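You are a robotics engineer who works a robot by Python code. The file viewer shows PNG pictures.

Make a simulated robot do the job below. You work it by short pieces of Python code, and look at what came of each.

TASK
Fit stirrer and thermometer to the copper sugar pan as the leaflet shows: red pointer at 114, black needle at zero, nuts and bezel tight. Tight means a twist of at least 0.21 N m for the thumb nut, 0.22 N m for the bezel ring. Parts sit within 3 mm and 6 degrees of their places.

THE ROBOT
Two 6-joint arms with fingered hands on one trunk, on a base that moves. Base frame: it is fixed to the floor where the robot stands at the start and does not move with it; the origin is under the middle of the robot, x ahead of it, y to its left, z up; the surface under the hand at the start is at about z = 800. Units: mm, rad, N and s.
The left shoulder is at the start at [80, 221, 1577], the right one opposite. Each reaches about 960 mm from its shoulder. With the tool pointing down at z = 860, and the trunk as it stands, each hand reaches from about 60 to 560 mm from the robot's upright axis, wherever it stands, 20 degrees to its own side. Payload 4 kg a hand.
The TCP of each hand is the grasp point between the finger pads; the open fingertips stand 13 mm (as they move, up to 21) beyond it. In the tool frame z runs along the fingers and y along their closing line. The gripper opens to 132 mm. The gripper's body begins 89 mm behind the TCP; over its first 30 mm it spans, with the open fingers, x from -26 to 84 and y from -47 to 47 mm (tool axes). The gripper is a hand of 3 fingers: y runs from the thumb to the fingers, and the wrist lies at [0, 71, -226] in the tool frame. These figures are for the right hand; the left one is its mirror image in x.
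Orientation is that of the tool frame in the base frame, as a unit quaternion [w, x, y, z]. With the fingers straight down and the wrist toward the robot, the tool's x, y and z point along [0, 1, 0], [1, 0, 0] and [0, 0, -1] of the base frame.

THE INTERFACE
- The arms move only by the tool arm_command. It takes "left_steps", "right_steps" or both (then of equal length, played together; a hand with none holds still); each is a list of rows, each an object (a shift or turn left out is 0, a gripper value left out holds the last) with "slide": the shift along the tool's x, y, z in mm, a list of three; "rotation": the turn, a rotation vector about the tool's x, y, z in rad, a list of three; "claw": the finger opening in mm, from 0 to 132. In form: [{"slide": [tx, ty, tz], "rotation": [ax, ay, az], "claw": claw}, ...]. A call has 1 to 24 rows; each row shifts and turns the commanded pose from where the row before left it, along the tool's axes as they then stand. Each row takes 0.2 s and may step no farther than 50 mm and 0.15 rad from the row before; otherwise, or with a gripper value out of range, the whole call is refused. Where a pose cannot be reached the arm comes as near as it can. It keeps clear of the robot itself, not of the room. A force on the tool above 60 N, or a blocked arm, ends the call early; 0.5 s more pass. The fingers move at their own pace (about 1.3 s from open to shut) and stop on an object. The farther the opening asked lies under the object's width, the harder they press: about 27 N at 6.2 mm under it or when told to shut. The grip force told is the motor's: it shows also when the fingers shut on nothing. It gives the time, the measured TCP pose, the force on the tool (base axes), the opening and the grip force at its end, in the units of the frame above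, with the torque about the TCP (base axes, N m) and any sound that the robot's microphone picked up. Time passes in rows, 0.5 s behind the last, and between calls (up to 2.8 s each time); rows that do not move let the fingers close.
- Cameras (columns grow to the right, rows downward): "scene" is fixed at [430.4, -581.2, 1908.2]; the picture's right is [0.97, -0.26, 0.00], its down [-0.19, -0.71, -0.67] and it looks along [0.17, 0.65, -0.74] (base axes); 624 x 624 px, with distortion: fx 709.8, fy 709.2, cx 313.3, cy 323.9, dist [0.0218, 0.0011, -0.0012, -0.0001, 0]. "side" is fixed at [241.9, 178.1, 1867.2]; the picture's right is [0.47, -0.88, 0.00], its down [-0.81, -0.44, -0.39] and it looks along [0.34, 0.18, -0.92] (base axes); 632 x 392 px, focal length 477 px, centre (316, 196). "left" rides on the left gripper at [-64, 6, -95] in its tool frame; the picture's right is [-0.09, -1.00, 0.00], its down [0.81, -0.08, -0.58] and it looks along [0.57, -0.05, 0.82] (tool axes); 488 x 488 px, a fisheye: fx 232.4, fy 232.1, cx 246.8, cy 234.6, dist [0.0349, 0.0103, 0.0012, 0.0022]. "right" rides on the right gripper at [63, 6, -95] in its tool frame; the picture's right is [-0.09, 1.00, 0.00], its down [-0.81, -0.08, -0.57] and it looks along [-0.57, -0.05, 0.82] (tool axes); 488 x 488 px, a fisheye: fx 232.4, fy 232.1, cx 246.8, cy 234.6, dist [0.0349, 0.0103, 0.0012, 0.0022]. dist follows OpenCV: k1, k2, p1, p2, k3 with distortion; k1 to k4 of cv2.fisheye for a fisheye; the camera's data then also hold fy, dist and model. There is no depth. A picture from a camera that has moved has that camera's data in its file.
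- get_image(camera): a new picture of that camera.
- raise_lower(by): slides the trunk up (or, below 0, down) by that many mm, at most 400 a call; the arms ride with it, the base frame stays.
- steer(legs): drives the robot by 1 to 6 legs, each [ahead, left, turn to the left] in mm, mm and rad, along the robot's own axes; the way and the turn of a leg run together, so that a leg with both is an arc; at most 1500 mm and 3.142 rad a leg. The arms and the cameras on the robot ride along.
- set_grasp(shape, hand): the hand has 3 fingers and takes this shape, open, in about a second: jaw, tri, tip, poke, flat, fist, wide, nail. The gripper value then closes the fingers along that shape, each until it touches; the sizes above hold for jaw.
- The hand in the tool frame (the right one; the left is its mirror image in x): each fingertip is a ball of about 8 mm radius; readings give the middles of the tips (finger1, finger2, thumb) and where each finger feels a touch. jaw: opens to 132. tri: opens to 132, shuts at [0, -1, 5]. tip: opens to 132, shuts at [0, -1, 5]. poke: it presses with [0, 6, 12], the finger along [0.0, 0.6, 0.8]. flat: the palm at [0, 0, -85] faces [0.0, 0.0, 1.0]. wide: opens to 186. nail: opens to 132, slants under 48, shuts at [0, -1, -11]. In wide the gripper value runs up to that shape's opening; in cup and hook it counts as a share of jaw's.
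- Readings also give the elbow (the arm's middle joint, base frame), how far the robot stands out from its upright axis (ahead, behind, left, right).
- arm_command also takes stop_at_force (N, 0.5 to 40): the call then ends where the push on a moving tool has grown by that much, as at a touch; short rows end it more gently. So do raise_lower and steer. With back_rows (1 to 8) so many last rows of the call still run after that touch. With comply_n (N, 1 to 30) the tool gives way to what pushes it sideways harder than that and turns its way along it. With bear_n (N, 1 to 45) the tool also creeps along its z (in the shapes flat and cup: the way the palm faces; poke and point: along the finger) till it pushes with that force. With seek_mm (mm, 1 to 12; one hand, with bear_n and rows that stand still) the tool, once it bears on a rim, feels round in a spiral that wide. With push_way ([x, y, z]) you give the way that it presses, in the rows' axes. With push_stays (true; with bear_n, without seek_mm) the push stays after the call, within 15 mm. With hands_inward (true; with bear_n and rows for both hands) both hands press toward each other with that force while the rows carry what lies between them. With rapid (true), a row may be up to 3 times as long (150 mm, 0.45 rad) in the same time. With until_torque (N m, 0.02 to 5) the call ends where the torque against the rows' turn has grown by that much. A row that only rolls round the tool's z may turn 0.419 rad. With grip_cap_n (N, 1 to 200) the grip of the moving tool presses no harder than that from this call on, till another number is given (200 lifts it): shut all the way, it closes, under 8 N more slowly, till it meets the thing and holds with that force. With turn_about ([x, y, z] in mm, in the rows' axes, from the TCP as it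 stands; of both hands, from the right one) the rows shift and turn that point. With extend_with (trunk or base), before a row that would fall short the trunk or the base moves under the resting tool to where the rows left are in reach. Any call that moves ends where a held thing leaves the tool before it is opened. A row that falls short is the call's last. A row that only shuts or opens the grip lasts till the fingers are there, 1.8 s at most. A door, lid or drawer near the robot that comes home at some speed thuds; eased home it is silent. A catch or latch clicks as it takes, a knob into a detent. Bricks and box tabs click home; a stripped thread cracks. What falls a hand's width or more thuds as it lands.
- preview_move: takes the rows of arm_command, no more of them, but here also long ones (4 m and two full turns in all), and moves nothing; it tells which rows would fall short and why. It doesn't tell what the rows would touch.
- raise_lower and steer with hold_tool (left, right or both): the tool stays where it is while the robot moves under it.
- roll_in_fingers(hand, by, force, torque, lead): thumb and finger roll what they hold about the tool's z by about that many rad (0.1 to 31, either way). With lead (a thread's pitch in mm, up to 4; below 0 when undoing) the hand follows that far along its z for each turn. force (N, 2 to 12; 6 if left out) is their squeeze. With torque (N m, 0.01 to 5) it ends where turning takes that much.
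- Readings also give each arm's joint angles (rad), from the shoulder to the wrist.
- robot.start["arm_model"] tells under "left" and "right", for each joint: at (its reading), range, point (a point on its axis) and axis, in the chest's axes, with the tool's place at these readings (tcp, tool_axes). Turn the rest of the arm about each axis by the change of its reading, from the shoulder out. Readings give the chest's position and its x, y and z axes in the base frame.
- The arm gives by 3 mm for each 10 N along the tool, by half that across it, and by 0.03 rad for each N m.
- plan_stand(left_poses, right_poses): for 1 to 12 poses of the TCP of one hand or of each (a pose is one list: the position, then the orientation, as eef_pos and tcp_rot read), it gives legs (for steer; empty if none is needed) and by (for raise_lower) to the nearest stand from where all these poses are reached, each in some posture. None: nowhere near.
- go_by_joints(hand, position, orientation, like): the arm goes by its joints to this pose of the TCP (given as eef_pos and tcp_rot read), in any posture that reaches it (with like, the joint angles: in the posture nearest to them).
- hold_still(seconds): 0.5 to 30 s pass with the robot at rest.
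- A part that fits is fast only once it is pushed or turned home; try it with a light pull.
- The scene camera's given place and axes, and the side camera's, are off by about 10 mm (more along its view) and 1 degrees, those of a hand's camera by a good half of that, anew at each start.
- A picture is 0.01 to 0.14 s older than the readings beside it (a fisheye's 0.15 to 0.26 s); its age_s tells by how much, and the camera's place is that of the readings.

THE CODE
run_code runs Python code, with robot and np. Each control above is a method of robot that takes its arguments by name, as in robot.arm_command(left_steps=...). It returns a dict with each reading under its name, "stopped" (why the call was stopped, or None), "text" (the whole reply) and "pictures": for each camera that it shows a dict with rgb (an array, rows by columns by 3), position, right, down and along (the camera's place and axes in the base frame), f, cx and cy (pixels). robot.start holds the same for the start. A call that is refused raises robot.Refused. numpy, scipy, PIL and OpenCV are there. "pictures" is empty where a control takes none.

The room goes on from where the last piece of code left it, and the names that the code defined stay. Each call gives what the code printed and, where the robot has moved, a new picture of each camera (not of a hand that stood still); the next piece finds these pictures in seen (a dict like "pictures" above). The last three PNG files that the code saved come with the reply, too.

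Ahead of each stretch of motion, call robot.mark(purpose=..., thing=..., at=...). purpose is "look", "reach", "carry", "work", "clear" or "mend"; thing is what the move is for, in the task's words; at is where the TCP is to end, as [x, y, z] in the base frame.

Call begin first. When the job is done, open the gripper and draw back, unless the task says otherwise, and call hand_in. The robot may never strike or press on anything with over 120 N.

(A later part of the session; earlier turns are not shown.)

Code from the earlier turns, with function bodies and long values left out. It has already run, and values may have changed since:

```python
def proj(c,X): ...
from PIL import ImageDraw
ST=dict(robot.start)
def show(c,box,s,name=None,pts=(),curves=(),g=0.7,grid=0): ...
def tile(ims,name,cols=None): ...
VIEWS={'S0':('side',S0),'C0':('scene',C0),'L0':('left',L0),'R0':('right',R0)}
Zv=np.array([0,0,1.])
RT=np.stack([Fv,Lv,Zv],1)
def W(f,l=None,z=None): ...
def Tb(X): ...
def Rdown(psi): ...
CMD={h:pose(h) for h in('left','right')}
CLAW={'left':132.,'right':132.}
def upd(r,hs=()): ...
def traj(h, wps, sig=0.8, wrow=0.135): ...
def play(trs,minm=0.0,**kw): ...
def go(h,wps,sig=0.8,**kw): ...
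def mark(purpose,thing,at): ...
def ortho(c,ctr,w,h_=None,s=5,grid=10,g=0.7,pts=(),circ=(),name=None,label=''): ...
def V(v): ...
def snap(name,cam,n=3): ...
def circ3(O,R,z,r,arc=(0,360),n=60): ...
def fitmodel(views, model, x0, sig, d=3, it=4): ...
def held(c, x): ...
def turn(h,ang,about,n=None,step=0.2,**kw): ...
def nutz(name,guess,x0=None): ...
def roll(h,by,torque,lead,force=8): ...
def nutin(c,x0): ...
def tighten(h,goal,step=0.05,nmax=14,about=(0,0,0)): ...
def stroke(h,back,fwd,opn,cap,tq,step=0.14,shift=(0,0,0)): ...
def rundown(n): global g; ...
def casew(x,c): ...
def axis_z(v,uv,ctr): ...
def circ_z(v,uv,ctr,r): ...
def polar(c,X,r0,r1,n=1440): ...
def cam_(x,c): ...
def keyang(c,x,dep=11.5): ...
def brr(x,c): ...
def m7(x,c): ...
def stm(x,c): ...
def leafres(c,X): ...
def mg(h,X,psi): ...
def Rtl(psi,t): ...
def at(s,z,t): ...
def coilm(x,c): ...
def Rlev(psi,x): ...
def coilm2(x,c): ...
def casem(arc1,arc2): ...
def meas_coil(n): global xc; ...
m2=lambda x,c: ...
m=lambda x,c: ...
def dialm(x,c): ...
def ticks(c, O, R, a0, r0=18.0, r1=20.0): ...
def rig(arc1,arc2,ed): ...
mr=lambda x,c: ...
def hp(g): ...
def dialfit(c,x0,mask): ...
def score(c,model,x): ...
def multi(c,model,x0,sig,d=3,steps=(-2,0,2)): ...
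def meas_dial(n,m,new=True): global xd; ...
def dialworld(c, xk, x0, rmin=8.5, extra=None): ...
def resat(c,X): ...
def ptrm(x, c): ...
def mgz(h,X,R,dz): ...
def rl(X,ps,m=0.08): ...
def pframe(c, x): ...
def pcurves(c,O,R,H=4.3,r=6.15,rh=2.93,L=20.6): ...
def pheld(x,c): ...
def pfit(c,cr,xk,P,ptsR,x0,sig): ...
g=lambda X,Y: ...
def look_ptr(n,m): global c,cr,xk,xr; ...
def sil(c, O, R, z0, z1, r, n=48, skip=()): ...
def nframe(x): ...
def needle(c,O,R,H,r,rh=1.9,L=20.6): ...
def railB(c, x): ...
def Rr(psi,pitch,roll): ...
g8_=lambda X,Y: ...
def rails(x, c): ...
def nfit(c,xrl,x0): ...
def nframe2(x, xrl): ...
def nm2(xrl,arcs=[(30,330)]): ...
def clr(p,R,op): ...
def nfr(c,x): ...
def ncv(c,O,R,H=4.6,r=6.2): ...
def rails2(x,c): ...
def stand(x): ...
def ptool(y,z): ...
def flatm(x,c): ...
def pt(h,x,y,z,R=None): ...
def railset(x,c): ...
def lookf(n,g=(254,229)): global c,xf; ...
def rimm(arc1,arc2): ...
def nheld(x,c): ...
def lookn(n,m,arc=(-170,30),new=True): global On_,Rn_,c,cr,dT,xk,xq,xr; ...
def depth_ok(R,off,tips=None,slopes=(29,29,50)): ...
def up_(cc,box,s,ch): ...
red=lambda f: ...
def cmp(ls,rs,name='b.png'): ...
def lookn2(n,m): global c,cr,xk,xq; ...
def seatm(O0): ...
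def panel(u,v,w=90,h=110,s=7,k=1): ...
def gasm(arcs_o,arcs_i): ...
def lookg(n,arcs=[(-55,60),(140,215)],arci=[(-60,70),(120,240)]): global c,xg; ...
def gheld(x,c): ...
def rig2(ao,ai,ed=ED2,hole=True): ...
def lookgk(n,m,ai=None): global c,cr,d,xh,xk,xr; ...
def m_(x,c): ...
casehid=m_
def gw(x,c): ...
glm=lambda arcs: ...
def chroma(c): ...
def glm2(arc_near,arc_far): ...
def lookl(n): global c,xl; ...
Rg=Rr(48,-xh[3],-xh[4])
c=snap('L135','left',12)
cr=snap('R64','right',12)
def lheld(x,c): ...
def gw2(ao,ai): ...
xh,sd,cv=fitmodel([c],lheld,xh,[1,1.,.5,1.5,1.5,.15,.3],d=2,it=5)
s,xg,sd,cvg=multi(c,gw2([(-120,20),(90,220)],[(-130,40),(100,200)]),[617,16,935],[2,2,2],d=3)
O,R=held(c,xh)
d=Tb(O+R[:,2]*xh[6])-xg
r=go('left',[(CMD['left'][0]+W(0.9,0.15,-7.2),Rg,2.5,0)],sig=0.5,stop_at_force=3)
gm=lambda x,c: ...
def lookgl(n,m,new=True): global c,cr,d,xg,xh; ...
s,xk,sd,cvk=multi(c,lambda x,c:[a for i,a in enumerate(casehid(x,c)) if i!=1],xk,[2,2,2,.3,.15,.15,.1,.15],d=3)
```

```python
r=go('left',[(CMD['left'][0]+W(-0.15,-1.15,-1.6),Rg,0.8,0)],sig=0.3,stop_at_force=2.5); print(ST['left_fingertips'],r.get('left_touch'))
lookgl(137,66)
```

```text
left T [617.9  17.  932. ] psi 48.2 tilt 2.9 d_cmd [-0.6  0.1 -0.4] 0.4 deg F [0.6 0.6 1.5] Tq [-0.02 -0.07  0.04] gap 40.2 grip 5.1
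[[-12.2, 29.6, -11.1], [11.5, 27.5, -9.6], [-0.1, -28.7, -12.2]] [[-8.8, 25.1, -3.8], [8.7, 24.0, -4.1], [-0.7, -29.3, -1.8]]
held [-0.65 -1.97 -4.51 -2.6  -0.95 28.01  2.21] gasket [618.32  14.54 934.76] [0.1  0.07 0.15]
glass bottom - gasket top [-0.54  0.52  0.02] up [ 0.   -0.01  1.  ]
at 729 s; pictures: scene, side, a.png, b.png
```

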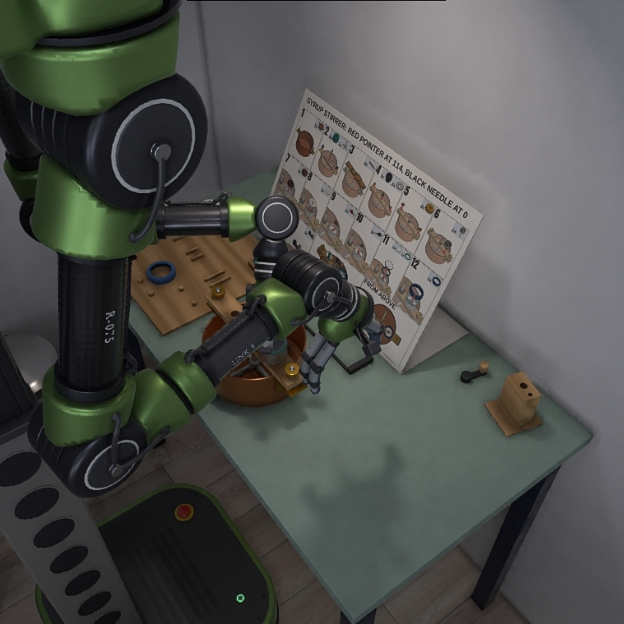

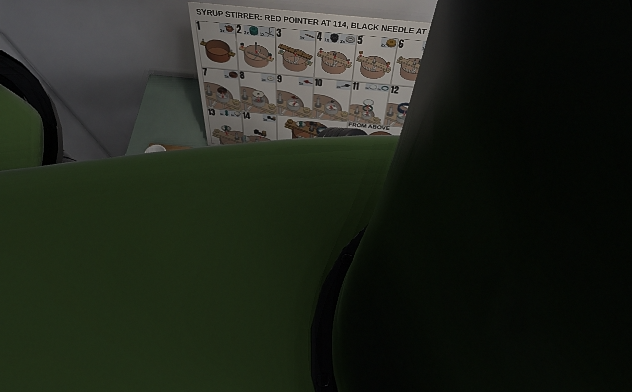

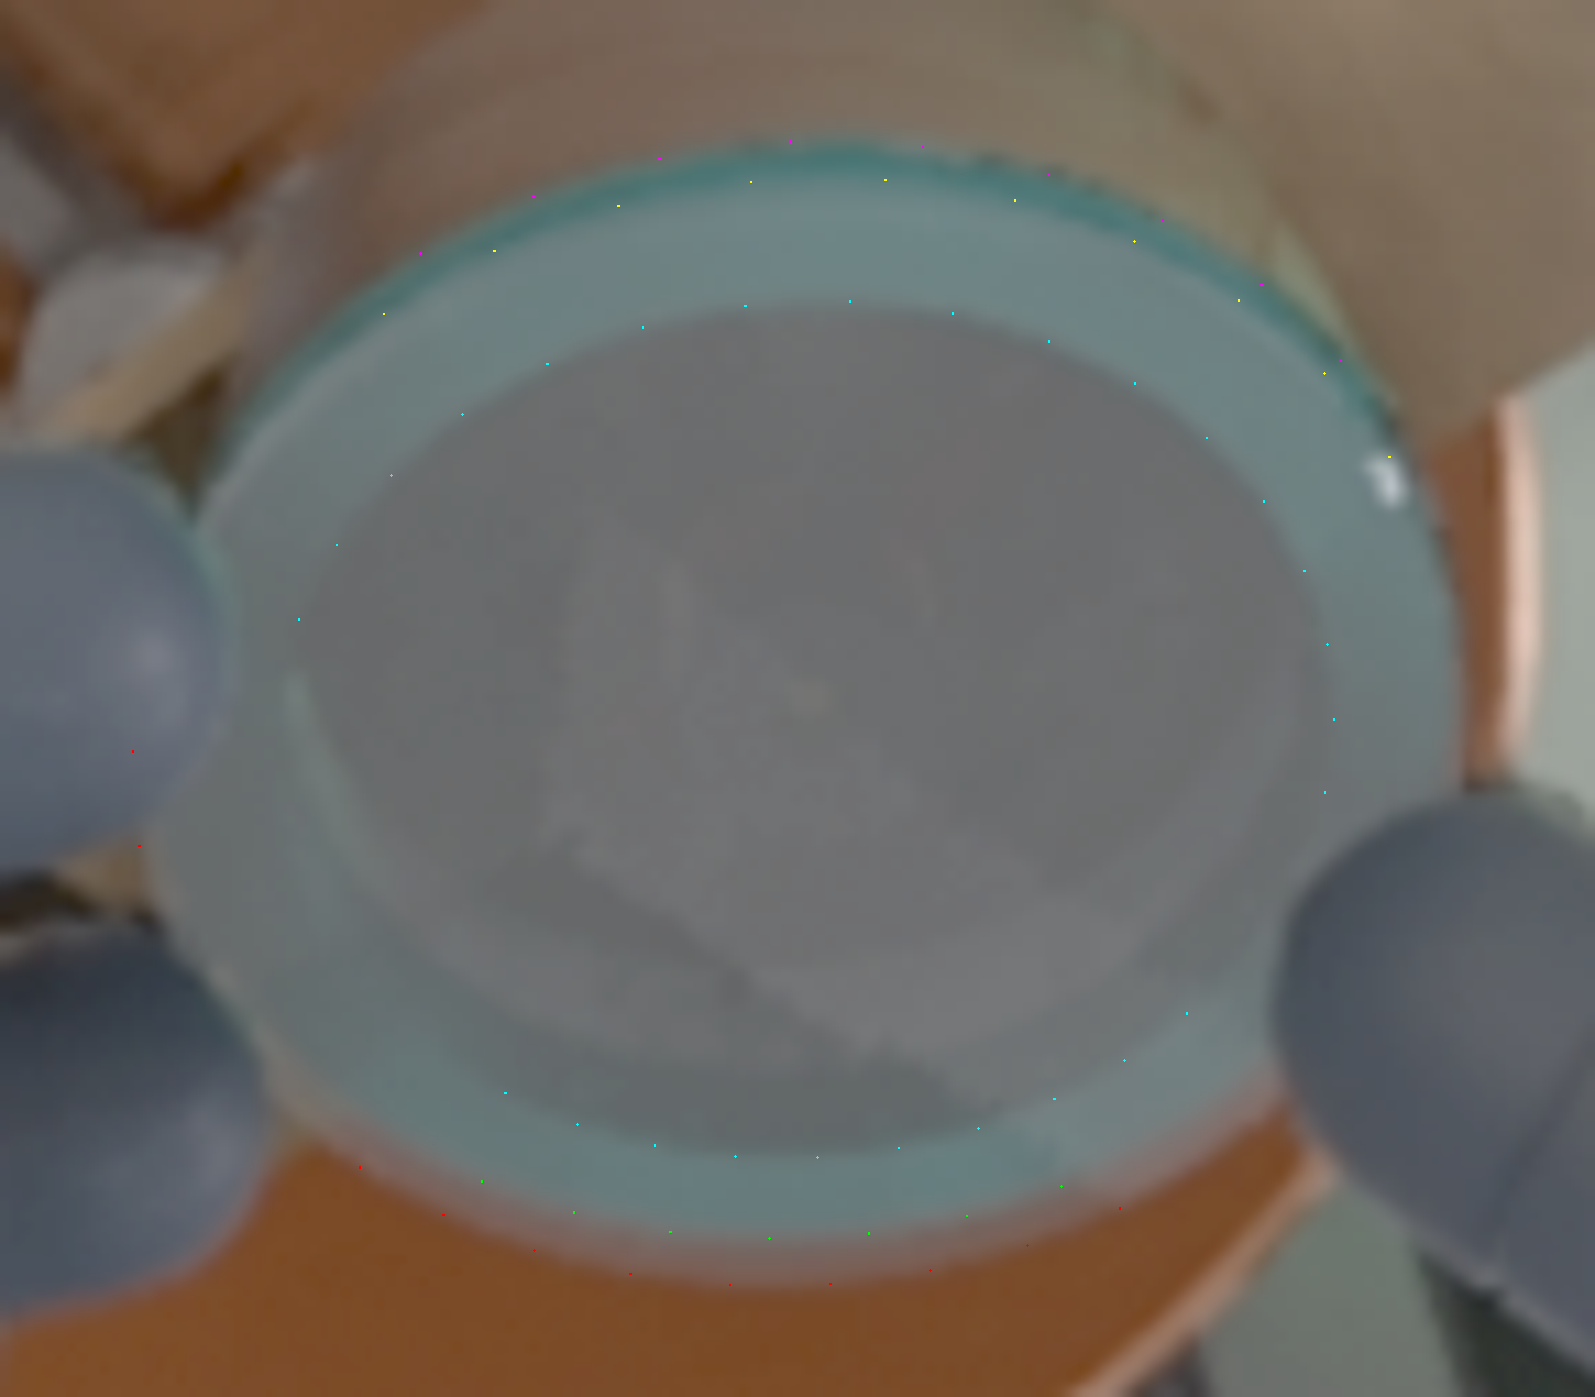

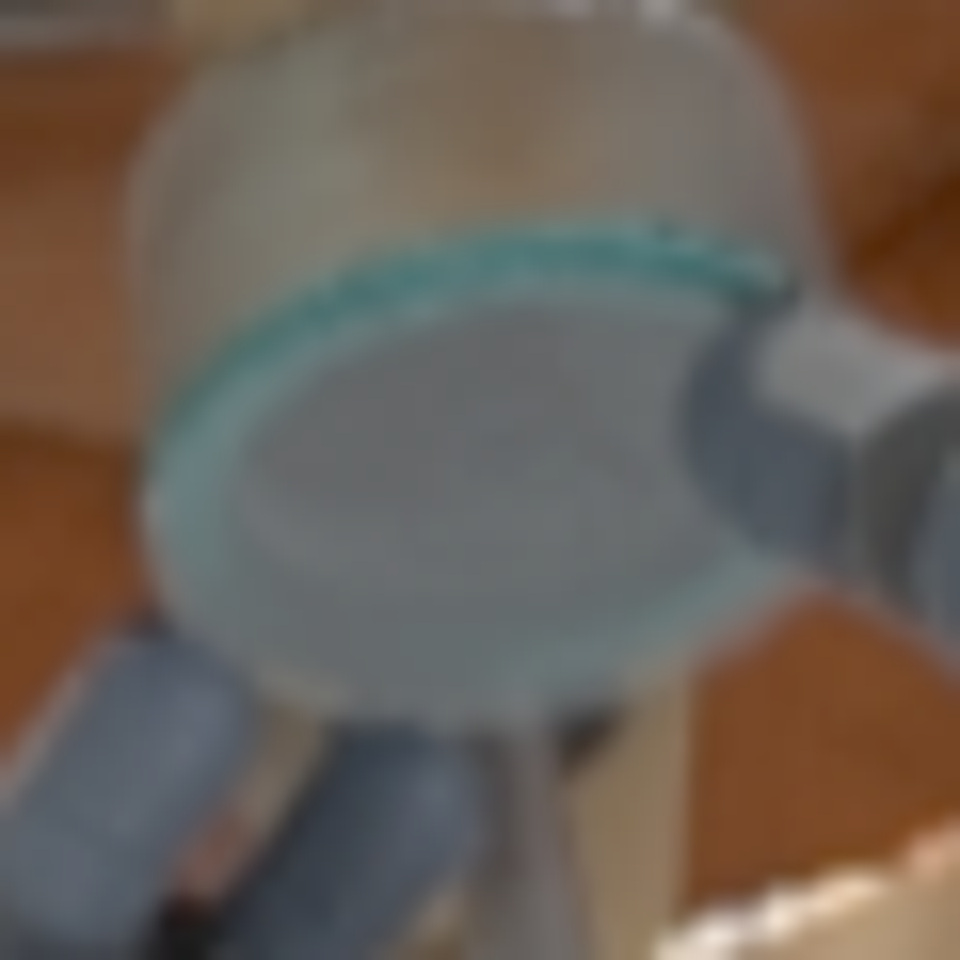

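```python
p,R=CMD['left']
tr=traj('left',[(p+W(0.55,-0.6,-0.1),R,0.5,0)],0.3); tr=tr+[tr[-1]]*2
r=play({'left':tr}); print(ST['left_fingertips'],r.get('left_touch'),r.get('left_mean force'))
lookgl(138,67)
```

```text
left T [618.7  16.9 933.3] psi 48.3 tilt 2.8 d_cmd [-0.3  0.6  1. ] 0.3 deg F [-1.5  0.3  1.1] Tq [ 0.02 -0.03  0.03] gap 40.3 grip 4.8
[[-12.2, 29.6, -11.1], [11.8, 27.5, -11.0], [-0.1, -28.7, -12.2]] [[-8.8, 25.5, -4.7], [8.3, 23.4, -3.8], [-1.4, -28.4, -2.2]] [-0.63, 0.7, 1.64]
held [-0.55 -2.16 -4.48 -3.05 -1.86 28.01  2.2 ] gasket [618.58  14.4  935.37] [0.1  0.07 0.17]
glass bottom - gasket top [-0.41 -0.03 -0.7 ] up [-0.02 -0.01  1.  ]
at 730 s; pictures: scene, side, a.png, b.png
```

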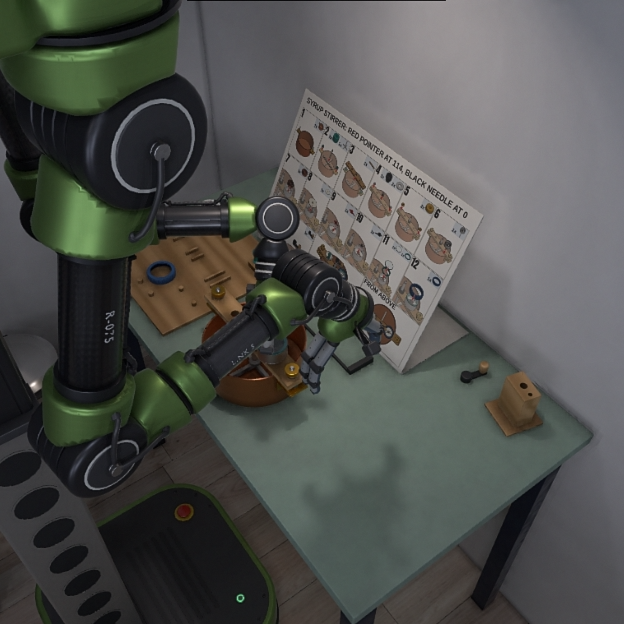

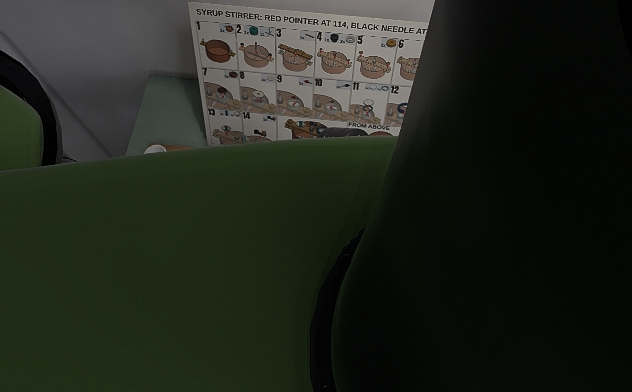

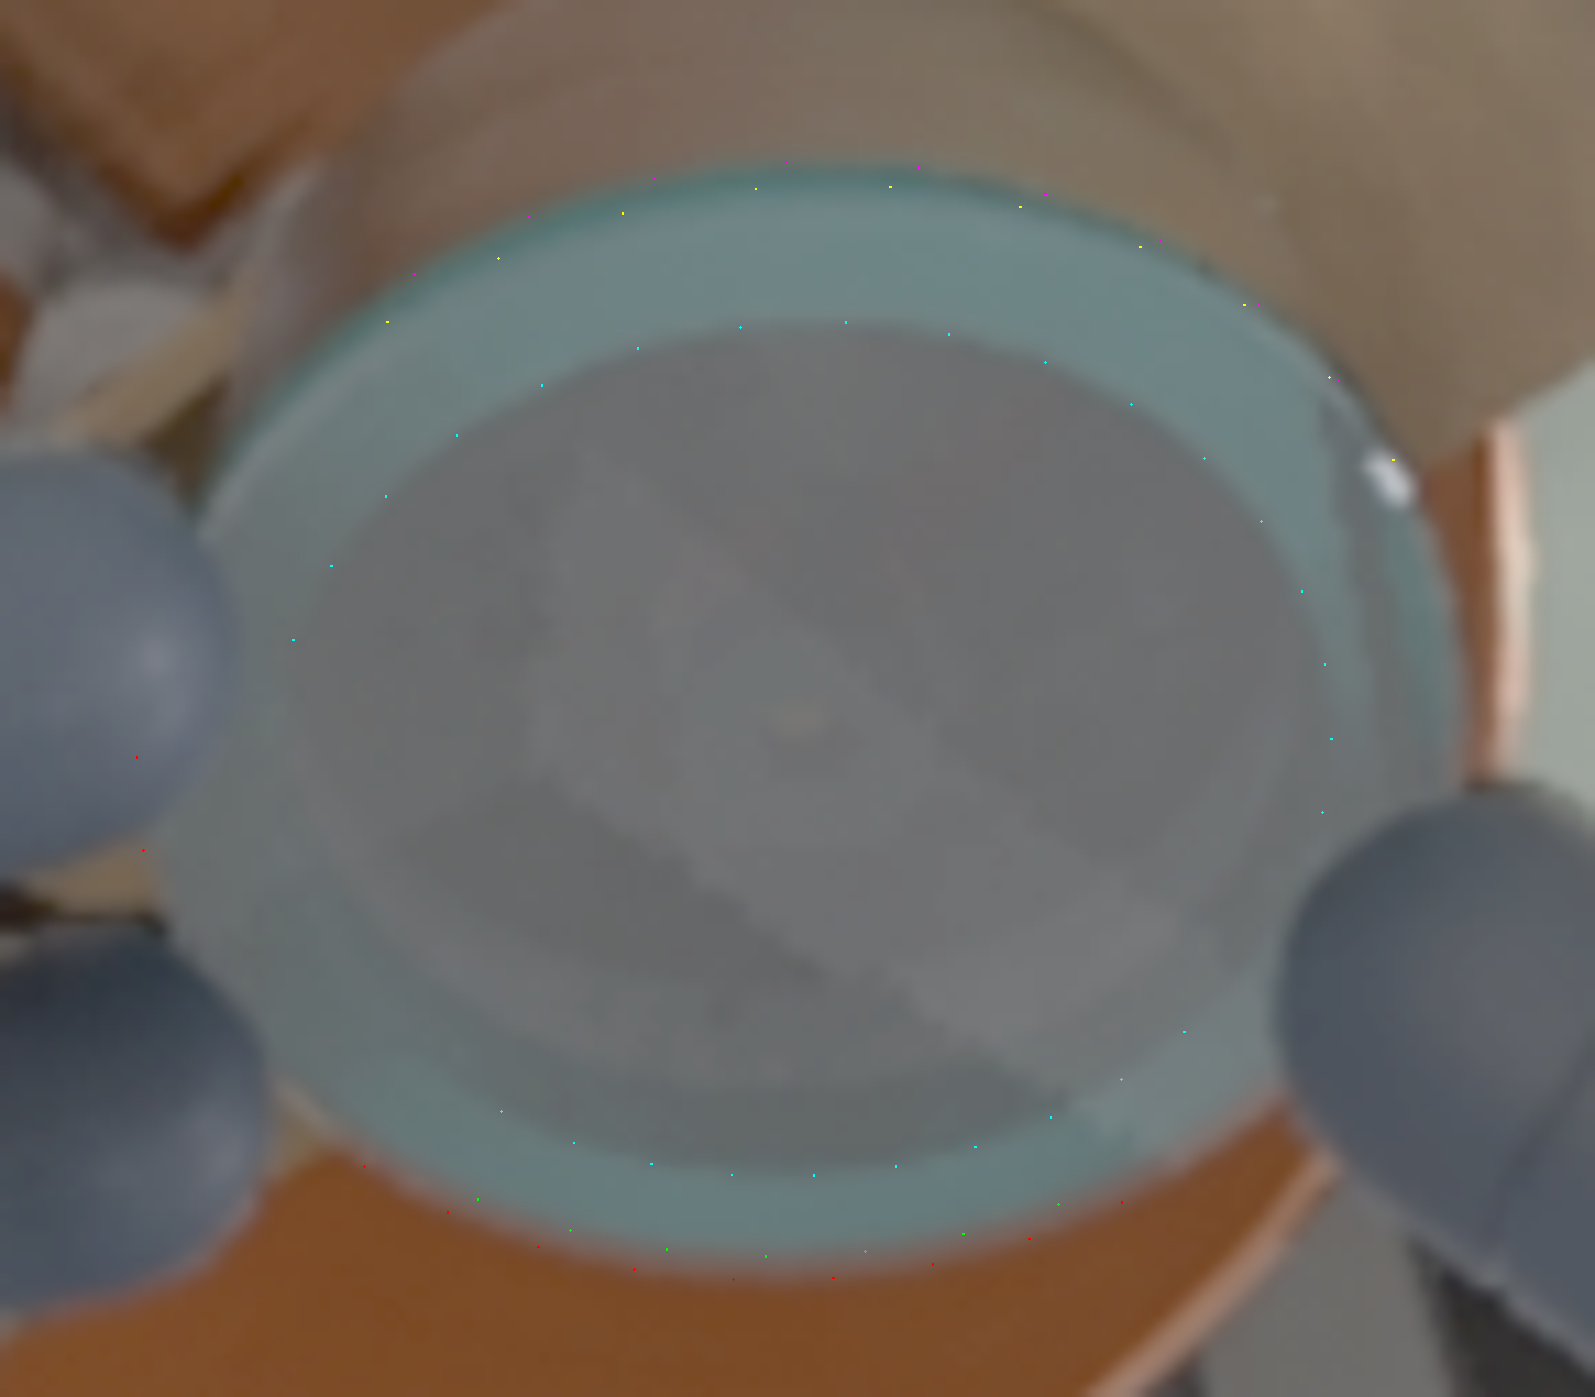

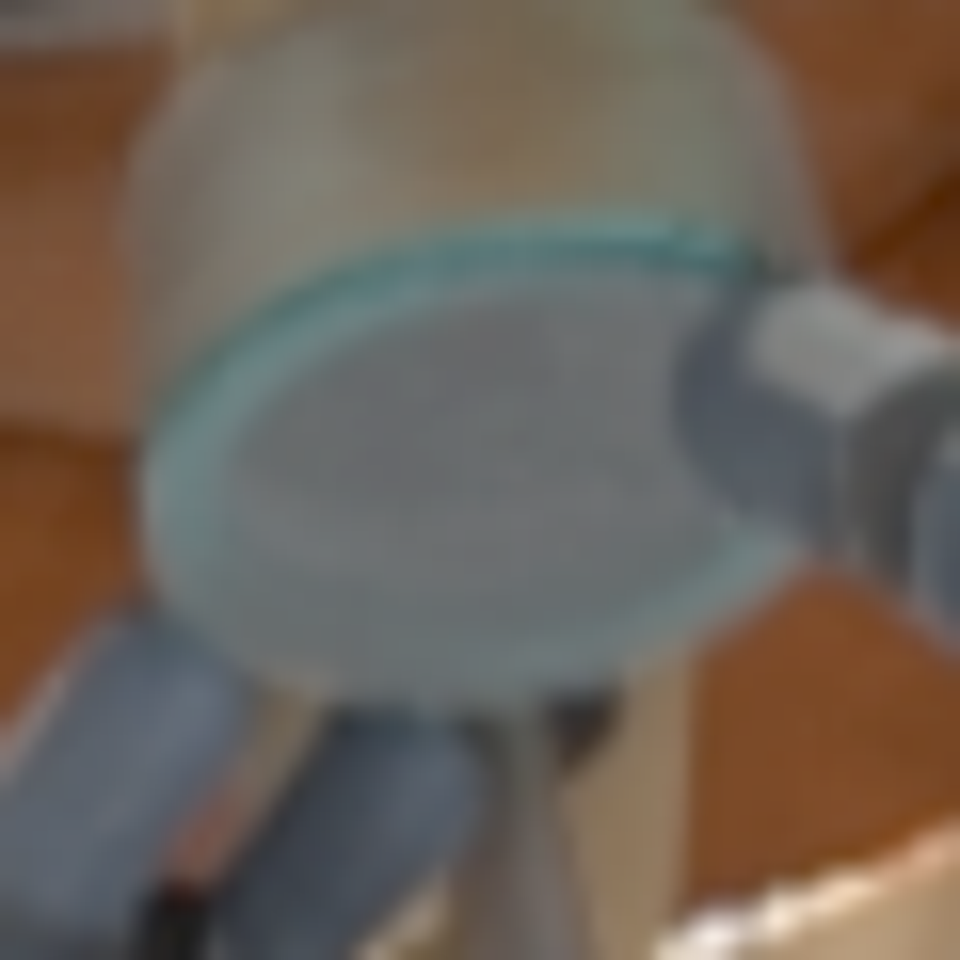

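```python
mark('clear','glass',W(621,24,964))
r=upd(robot.arm_command(left_steps=[{'claw':48}])); CLAW['left']=48; print(r.get('left_touch'),ST['left_wrist_force'])
p,R=CMD['left']
r=go('left',[(p+Zv*9,R,4,48),(W(621,24,964),Rdown(50),10,48)],sig=0.6); print(ST['left_fingertips'],r.get('left_touch'))
c=snap('L139','left',24); cr=snap('R68','right',12)
s,xk,sd,cvk=multi(c,lambda x,c:[a for i,a in enumerate(casehid(x,c)) if i!=1],xk+np.r_[0,0,2,np.zeros(5)],[2,2,2,.3,.15,.15,.1,.15],d=3); print('case',xk[:4],sd[:3])
s,xg,sd,cvg=multi(c,lambda x,c:[circ3(W(x[:3]),RT,0,22.37,(0,355),n=72)],xk[:3]+[.5,.3,2.3],[2,2,2],d=3,steps=(-1,0,1)); print('gasket',xg,sd)
uv=proj(c,W(xg))
show(c,(uv[0]-60,uv[1]-55,uv[0]+60,uv[1]+55),13,'a.png',g=0.5,curves=[proj(c,circ3(W(xg),RT,z,r_,n=24)[0]) for z,r_ in[(2.2,28),(-2.1,28),(0,22.37)]]); show(cr,(264,273,324,333),16,'b.png',g=0.6)
```

```text
None [0.9, 1.1, -0.8]
left T [622.2  25.  963.2] psi 49.9 tilt 0.2 d_cmd [ 1.2  1.  -0.8] 0.2 deg F [ 0.8 -0.3 -0.3] Tq [-0.04  0.01 -0.03] gap 47.9 grip 0.1
[[-12.4, 31.1, -11.2], [12.0, 32.5, -11.1], [0.0, -32.9, -12.0]] None
case [616.62  15.27 934.01  -0.04] [0.28 0.2  0.56]
gasket [617.19  15.03 937.28] [0.14 0.07 0.29]
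at 733 s; pictures: scene, left, side, a.png, b.png
```

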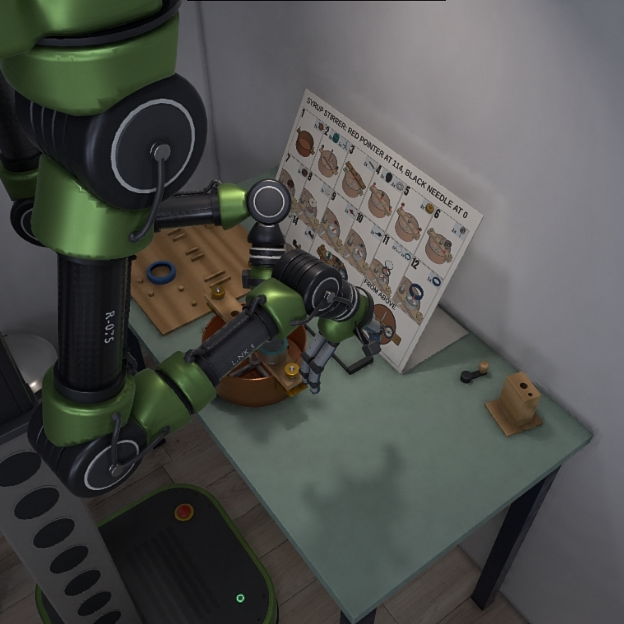

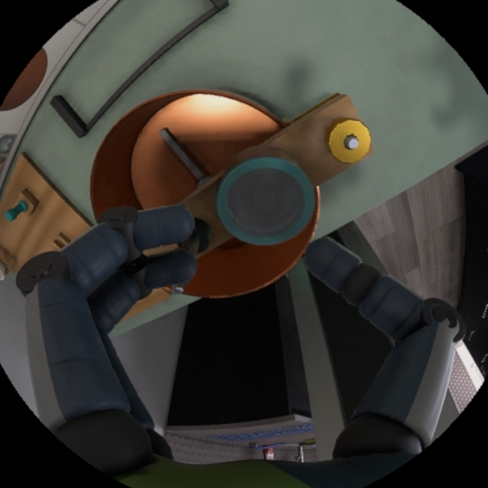

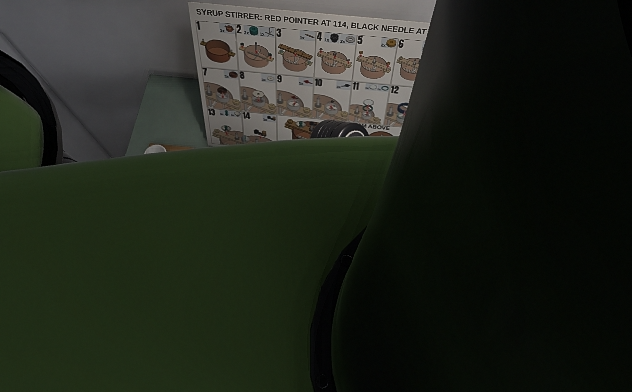

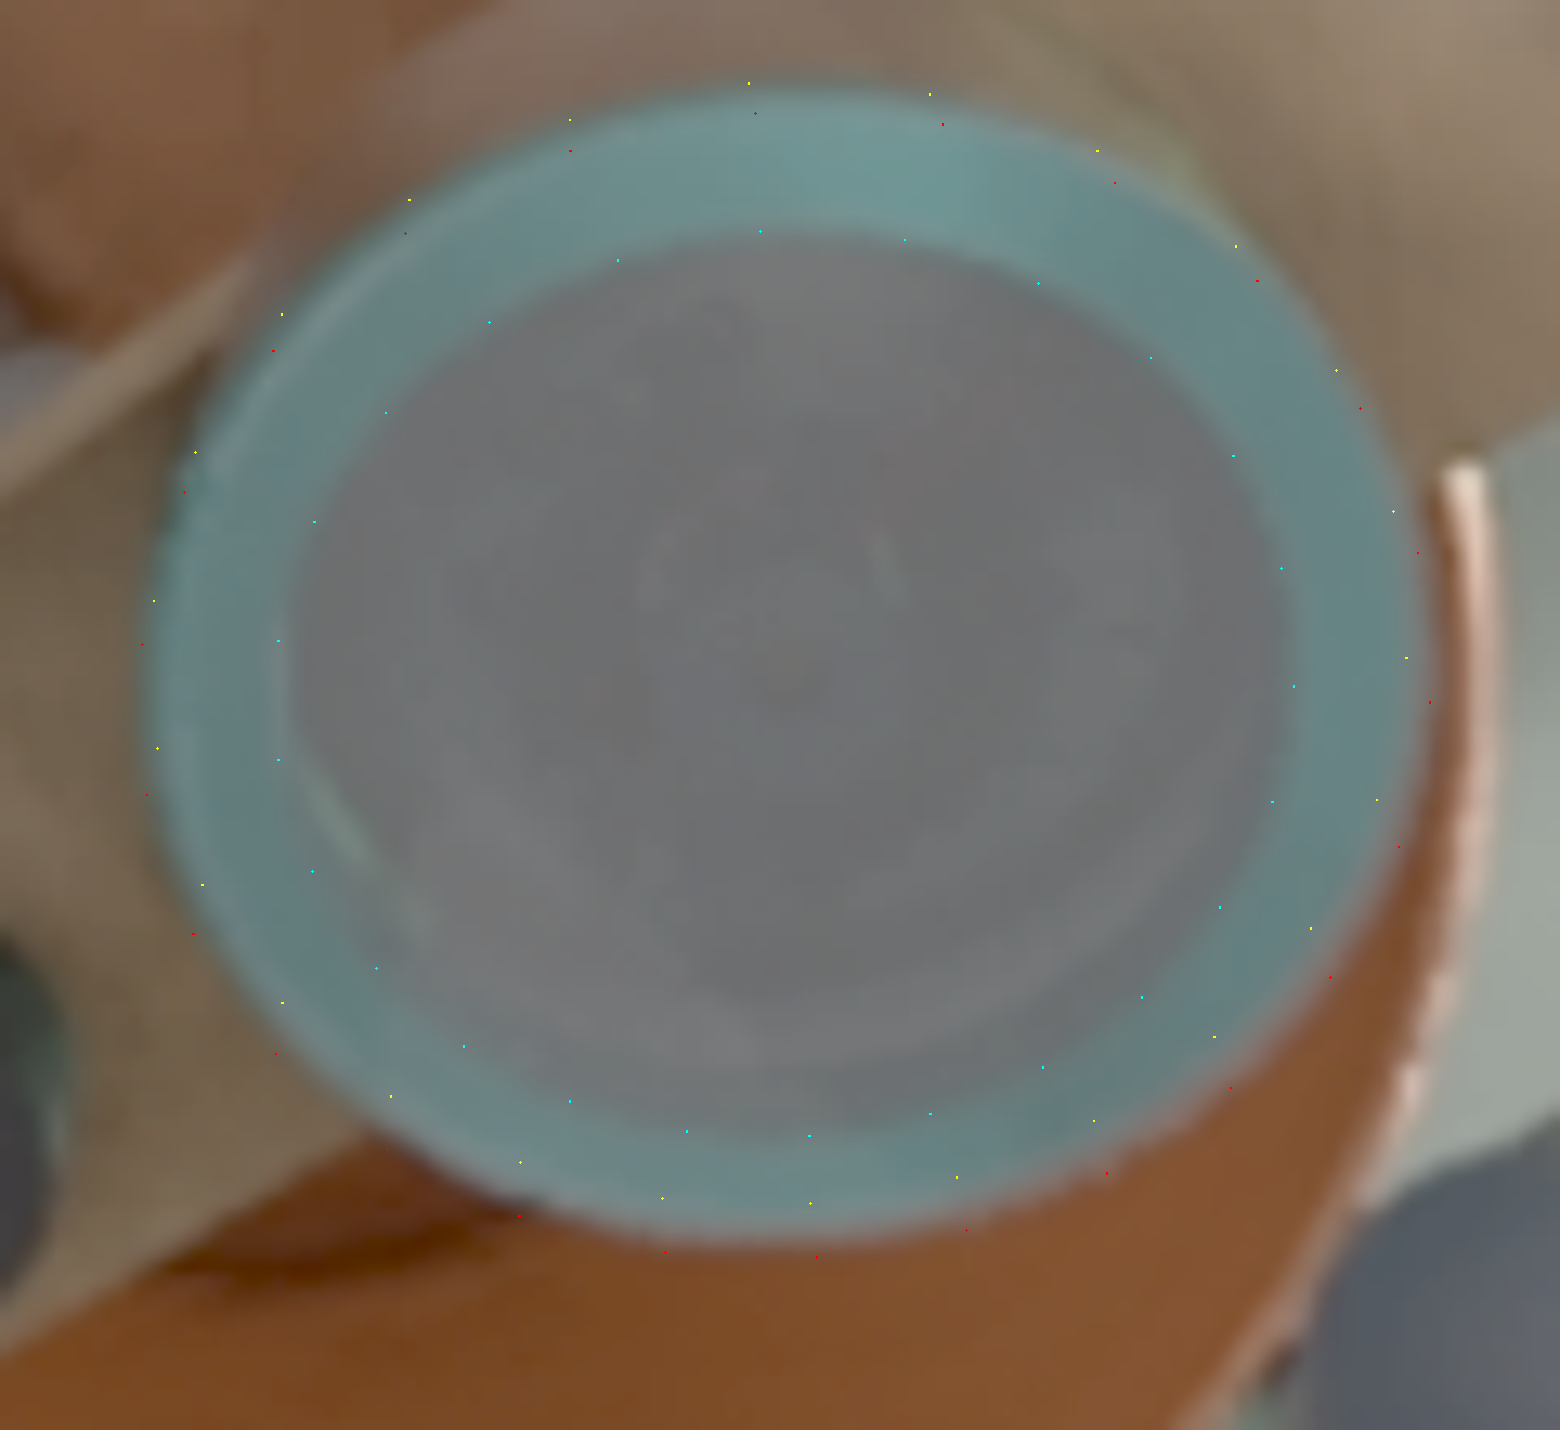

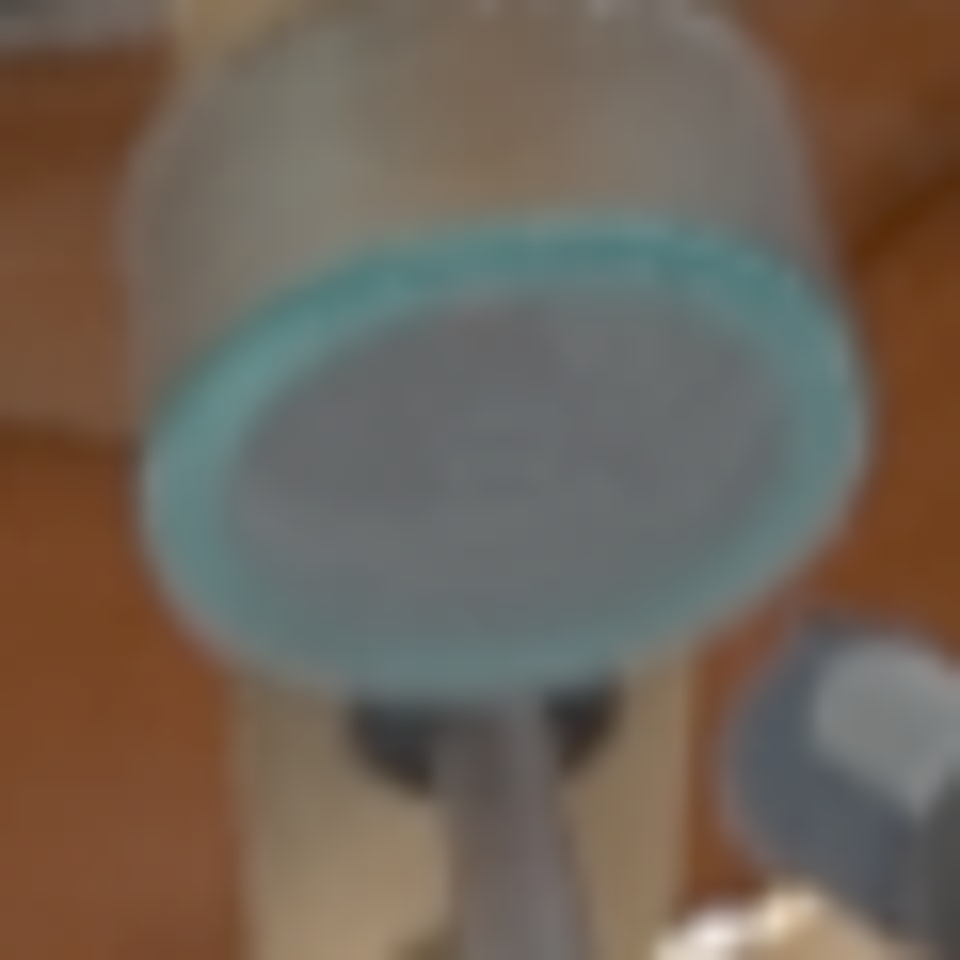

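```python
ims=[]
Xh=W(617,14.5,905.3)
cand=[]
for n,(cam,_) in VIEWS.items():
    if cam in('left','right') and n not in('L9b','Lt'):
        k=int(n[1:])
        if (cam=='left' and 15<=k<=52) or (cam=='right' and 16<=k<=29):
            cc=V(n); d=Xh-cc['position']; uv=proj(cc,Xh)
            if 30<uv[0]<458 and 30<uv[1]<330 and d@cc['along']>0: cand.append((np.linalg.norm(d),n))
cand.sort()
for d,n in cand[:12]:
    im=ortho(V(n),(617,14.5,905.3),70,70,s=6.5,label=n+' %.0f'%d,g=0.6); ims.append(im)
tile(ims,'a.png',4)
Bz=W(589,416.5,816); cand=[]
for n,(cam,_) in VIEWS.items():
    if cam=='left':
        cc=V(n); d=Bz-cc['position']; uv=proj(cc,Bz)
        if 50<uv[0]<438 and 50<uv[1]<260 and d@cc['along']>0: cand.append((np.linalg.norm(d),n,uv,np.degrees(np.arcsin(-d[2]/np.linalg.norm(d)))))
cand.sort(key=lambda t:t[0]); ims=[]
for d,n,uv,el in cand[:12]:
    cc=V(n); w=232*42/d; im=show(cc,(uv[0]-w,uv[1]-w,uv[0]+w,uv[1]+w),480/(2*w),g=0.5); ImageDraw.Draw(im).text((3,3),'%s d%.0f el%.0f'%(n,d,el),fill='yellow'); ims.append(im.resize((480,480)))
tile(ims,'b.png',4)
```

```text
at 733 s; pictures: a.png, b.png
```

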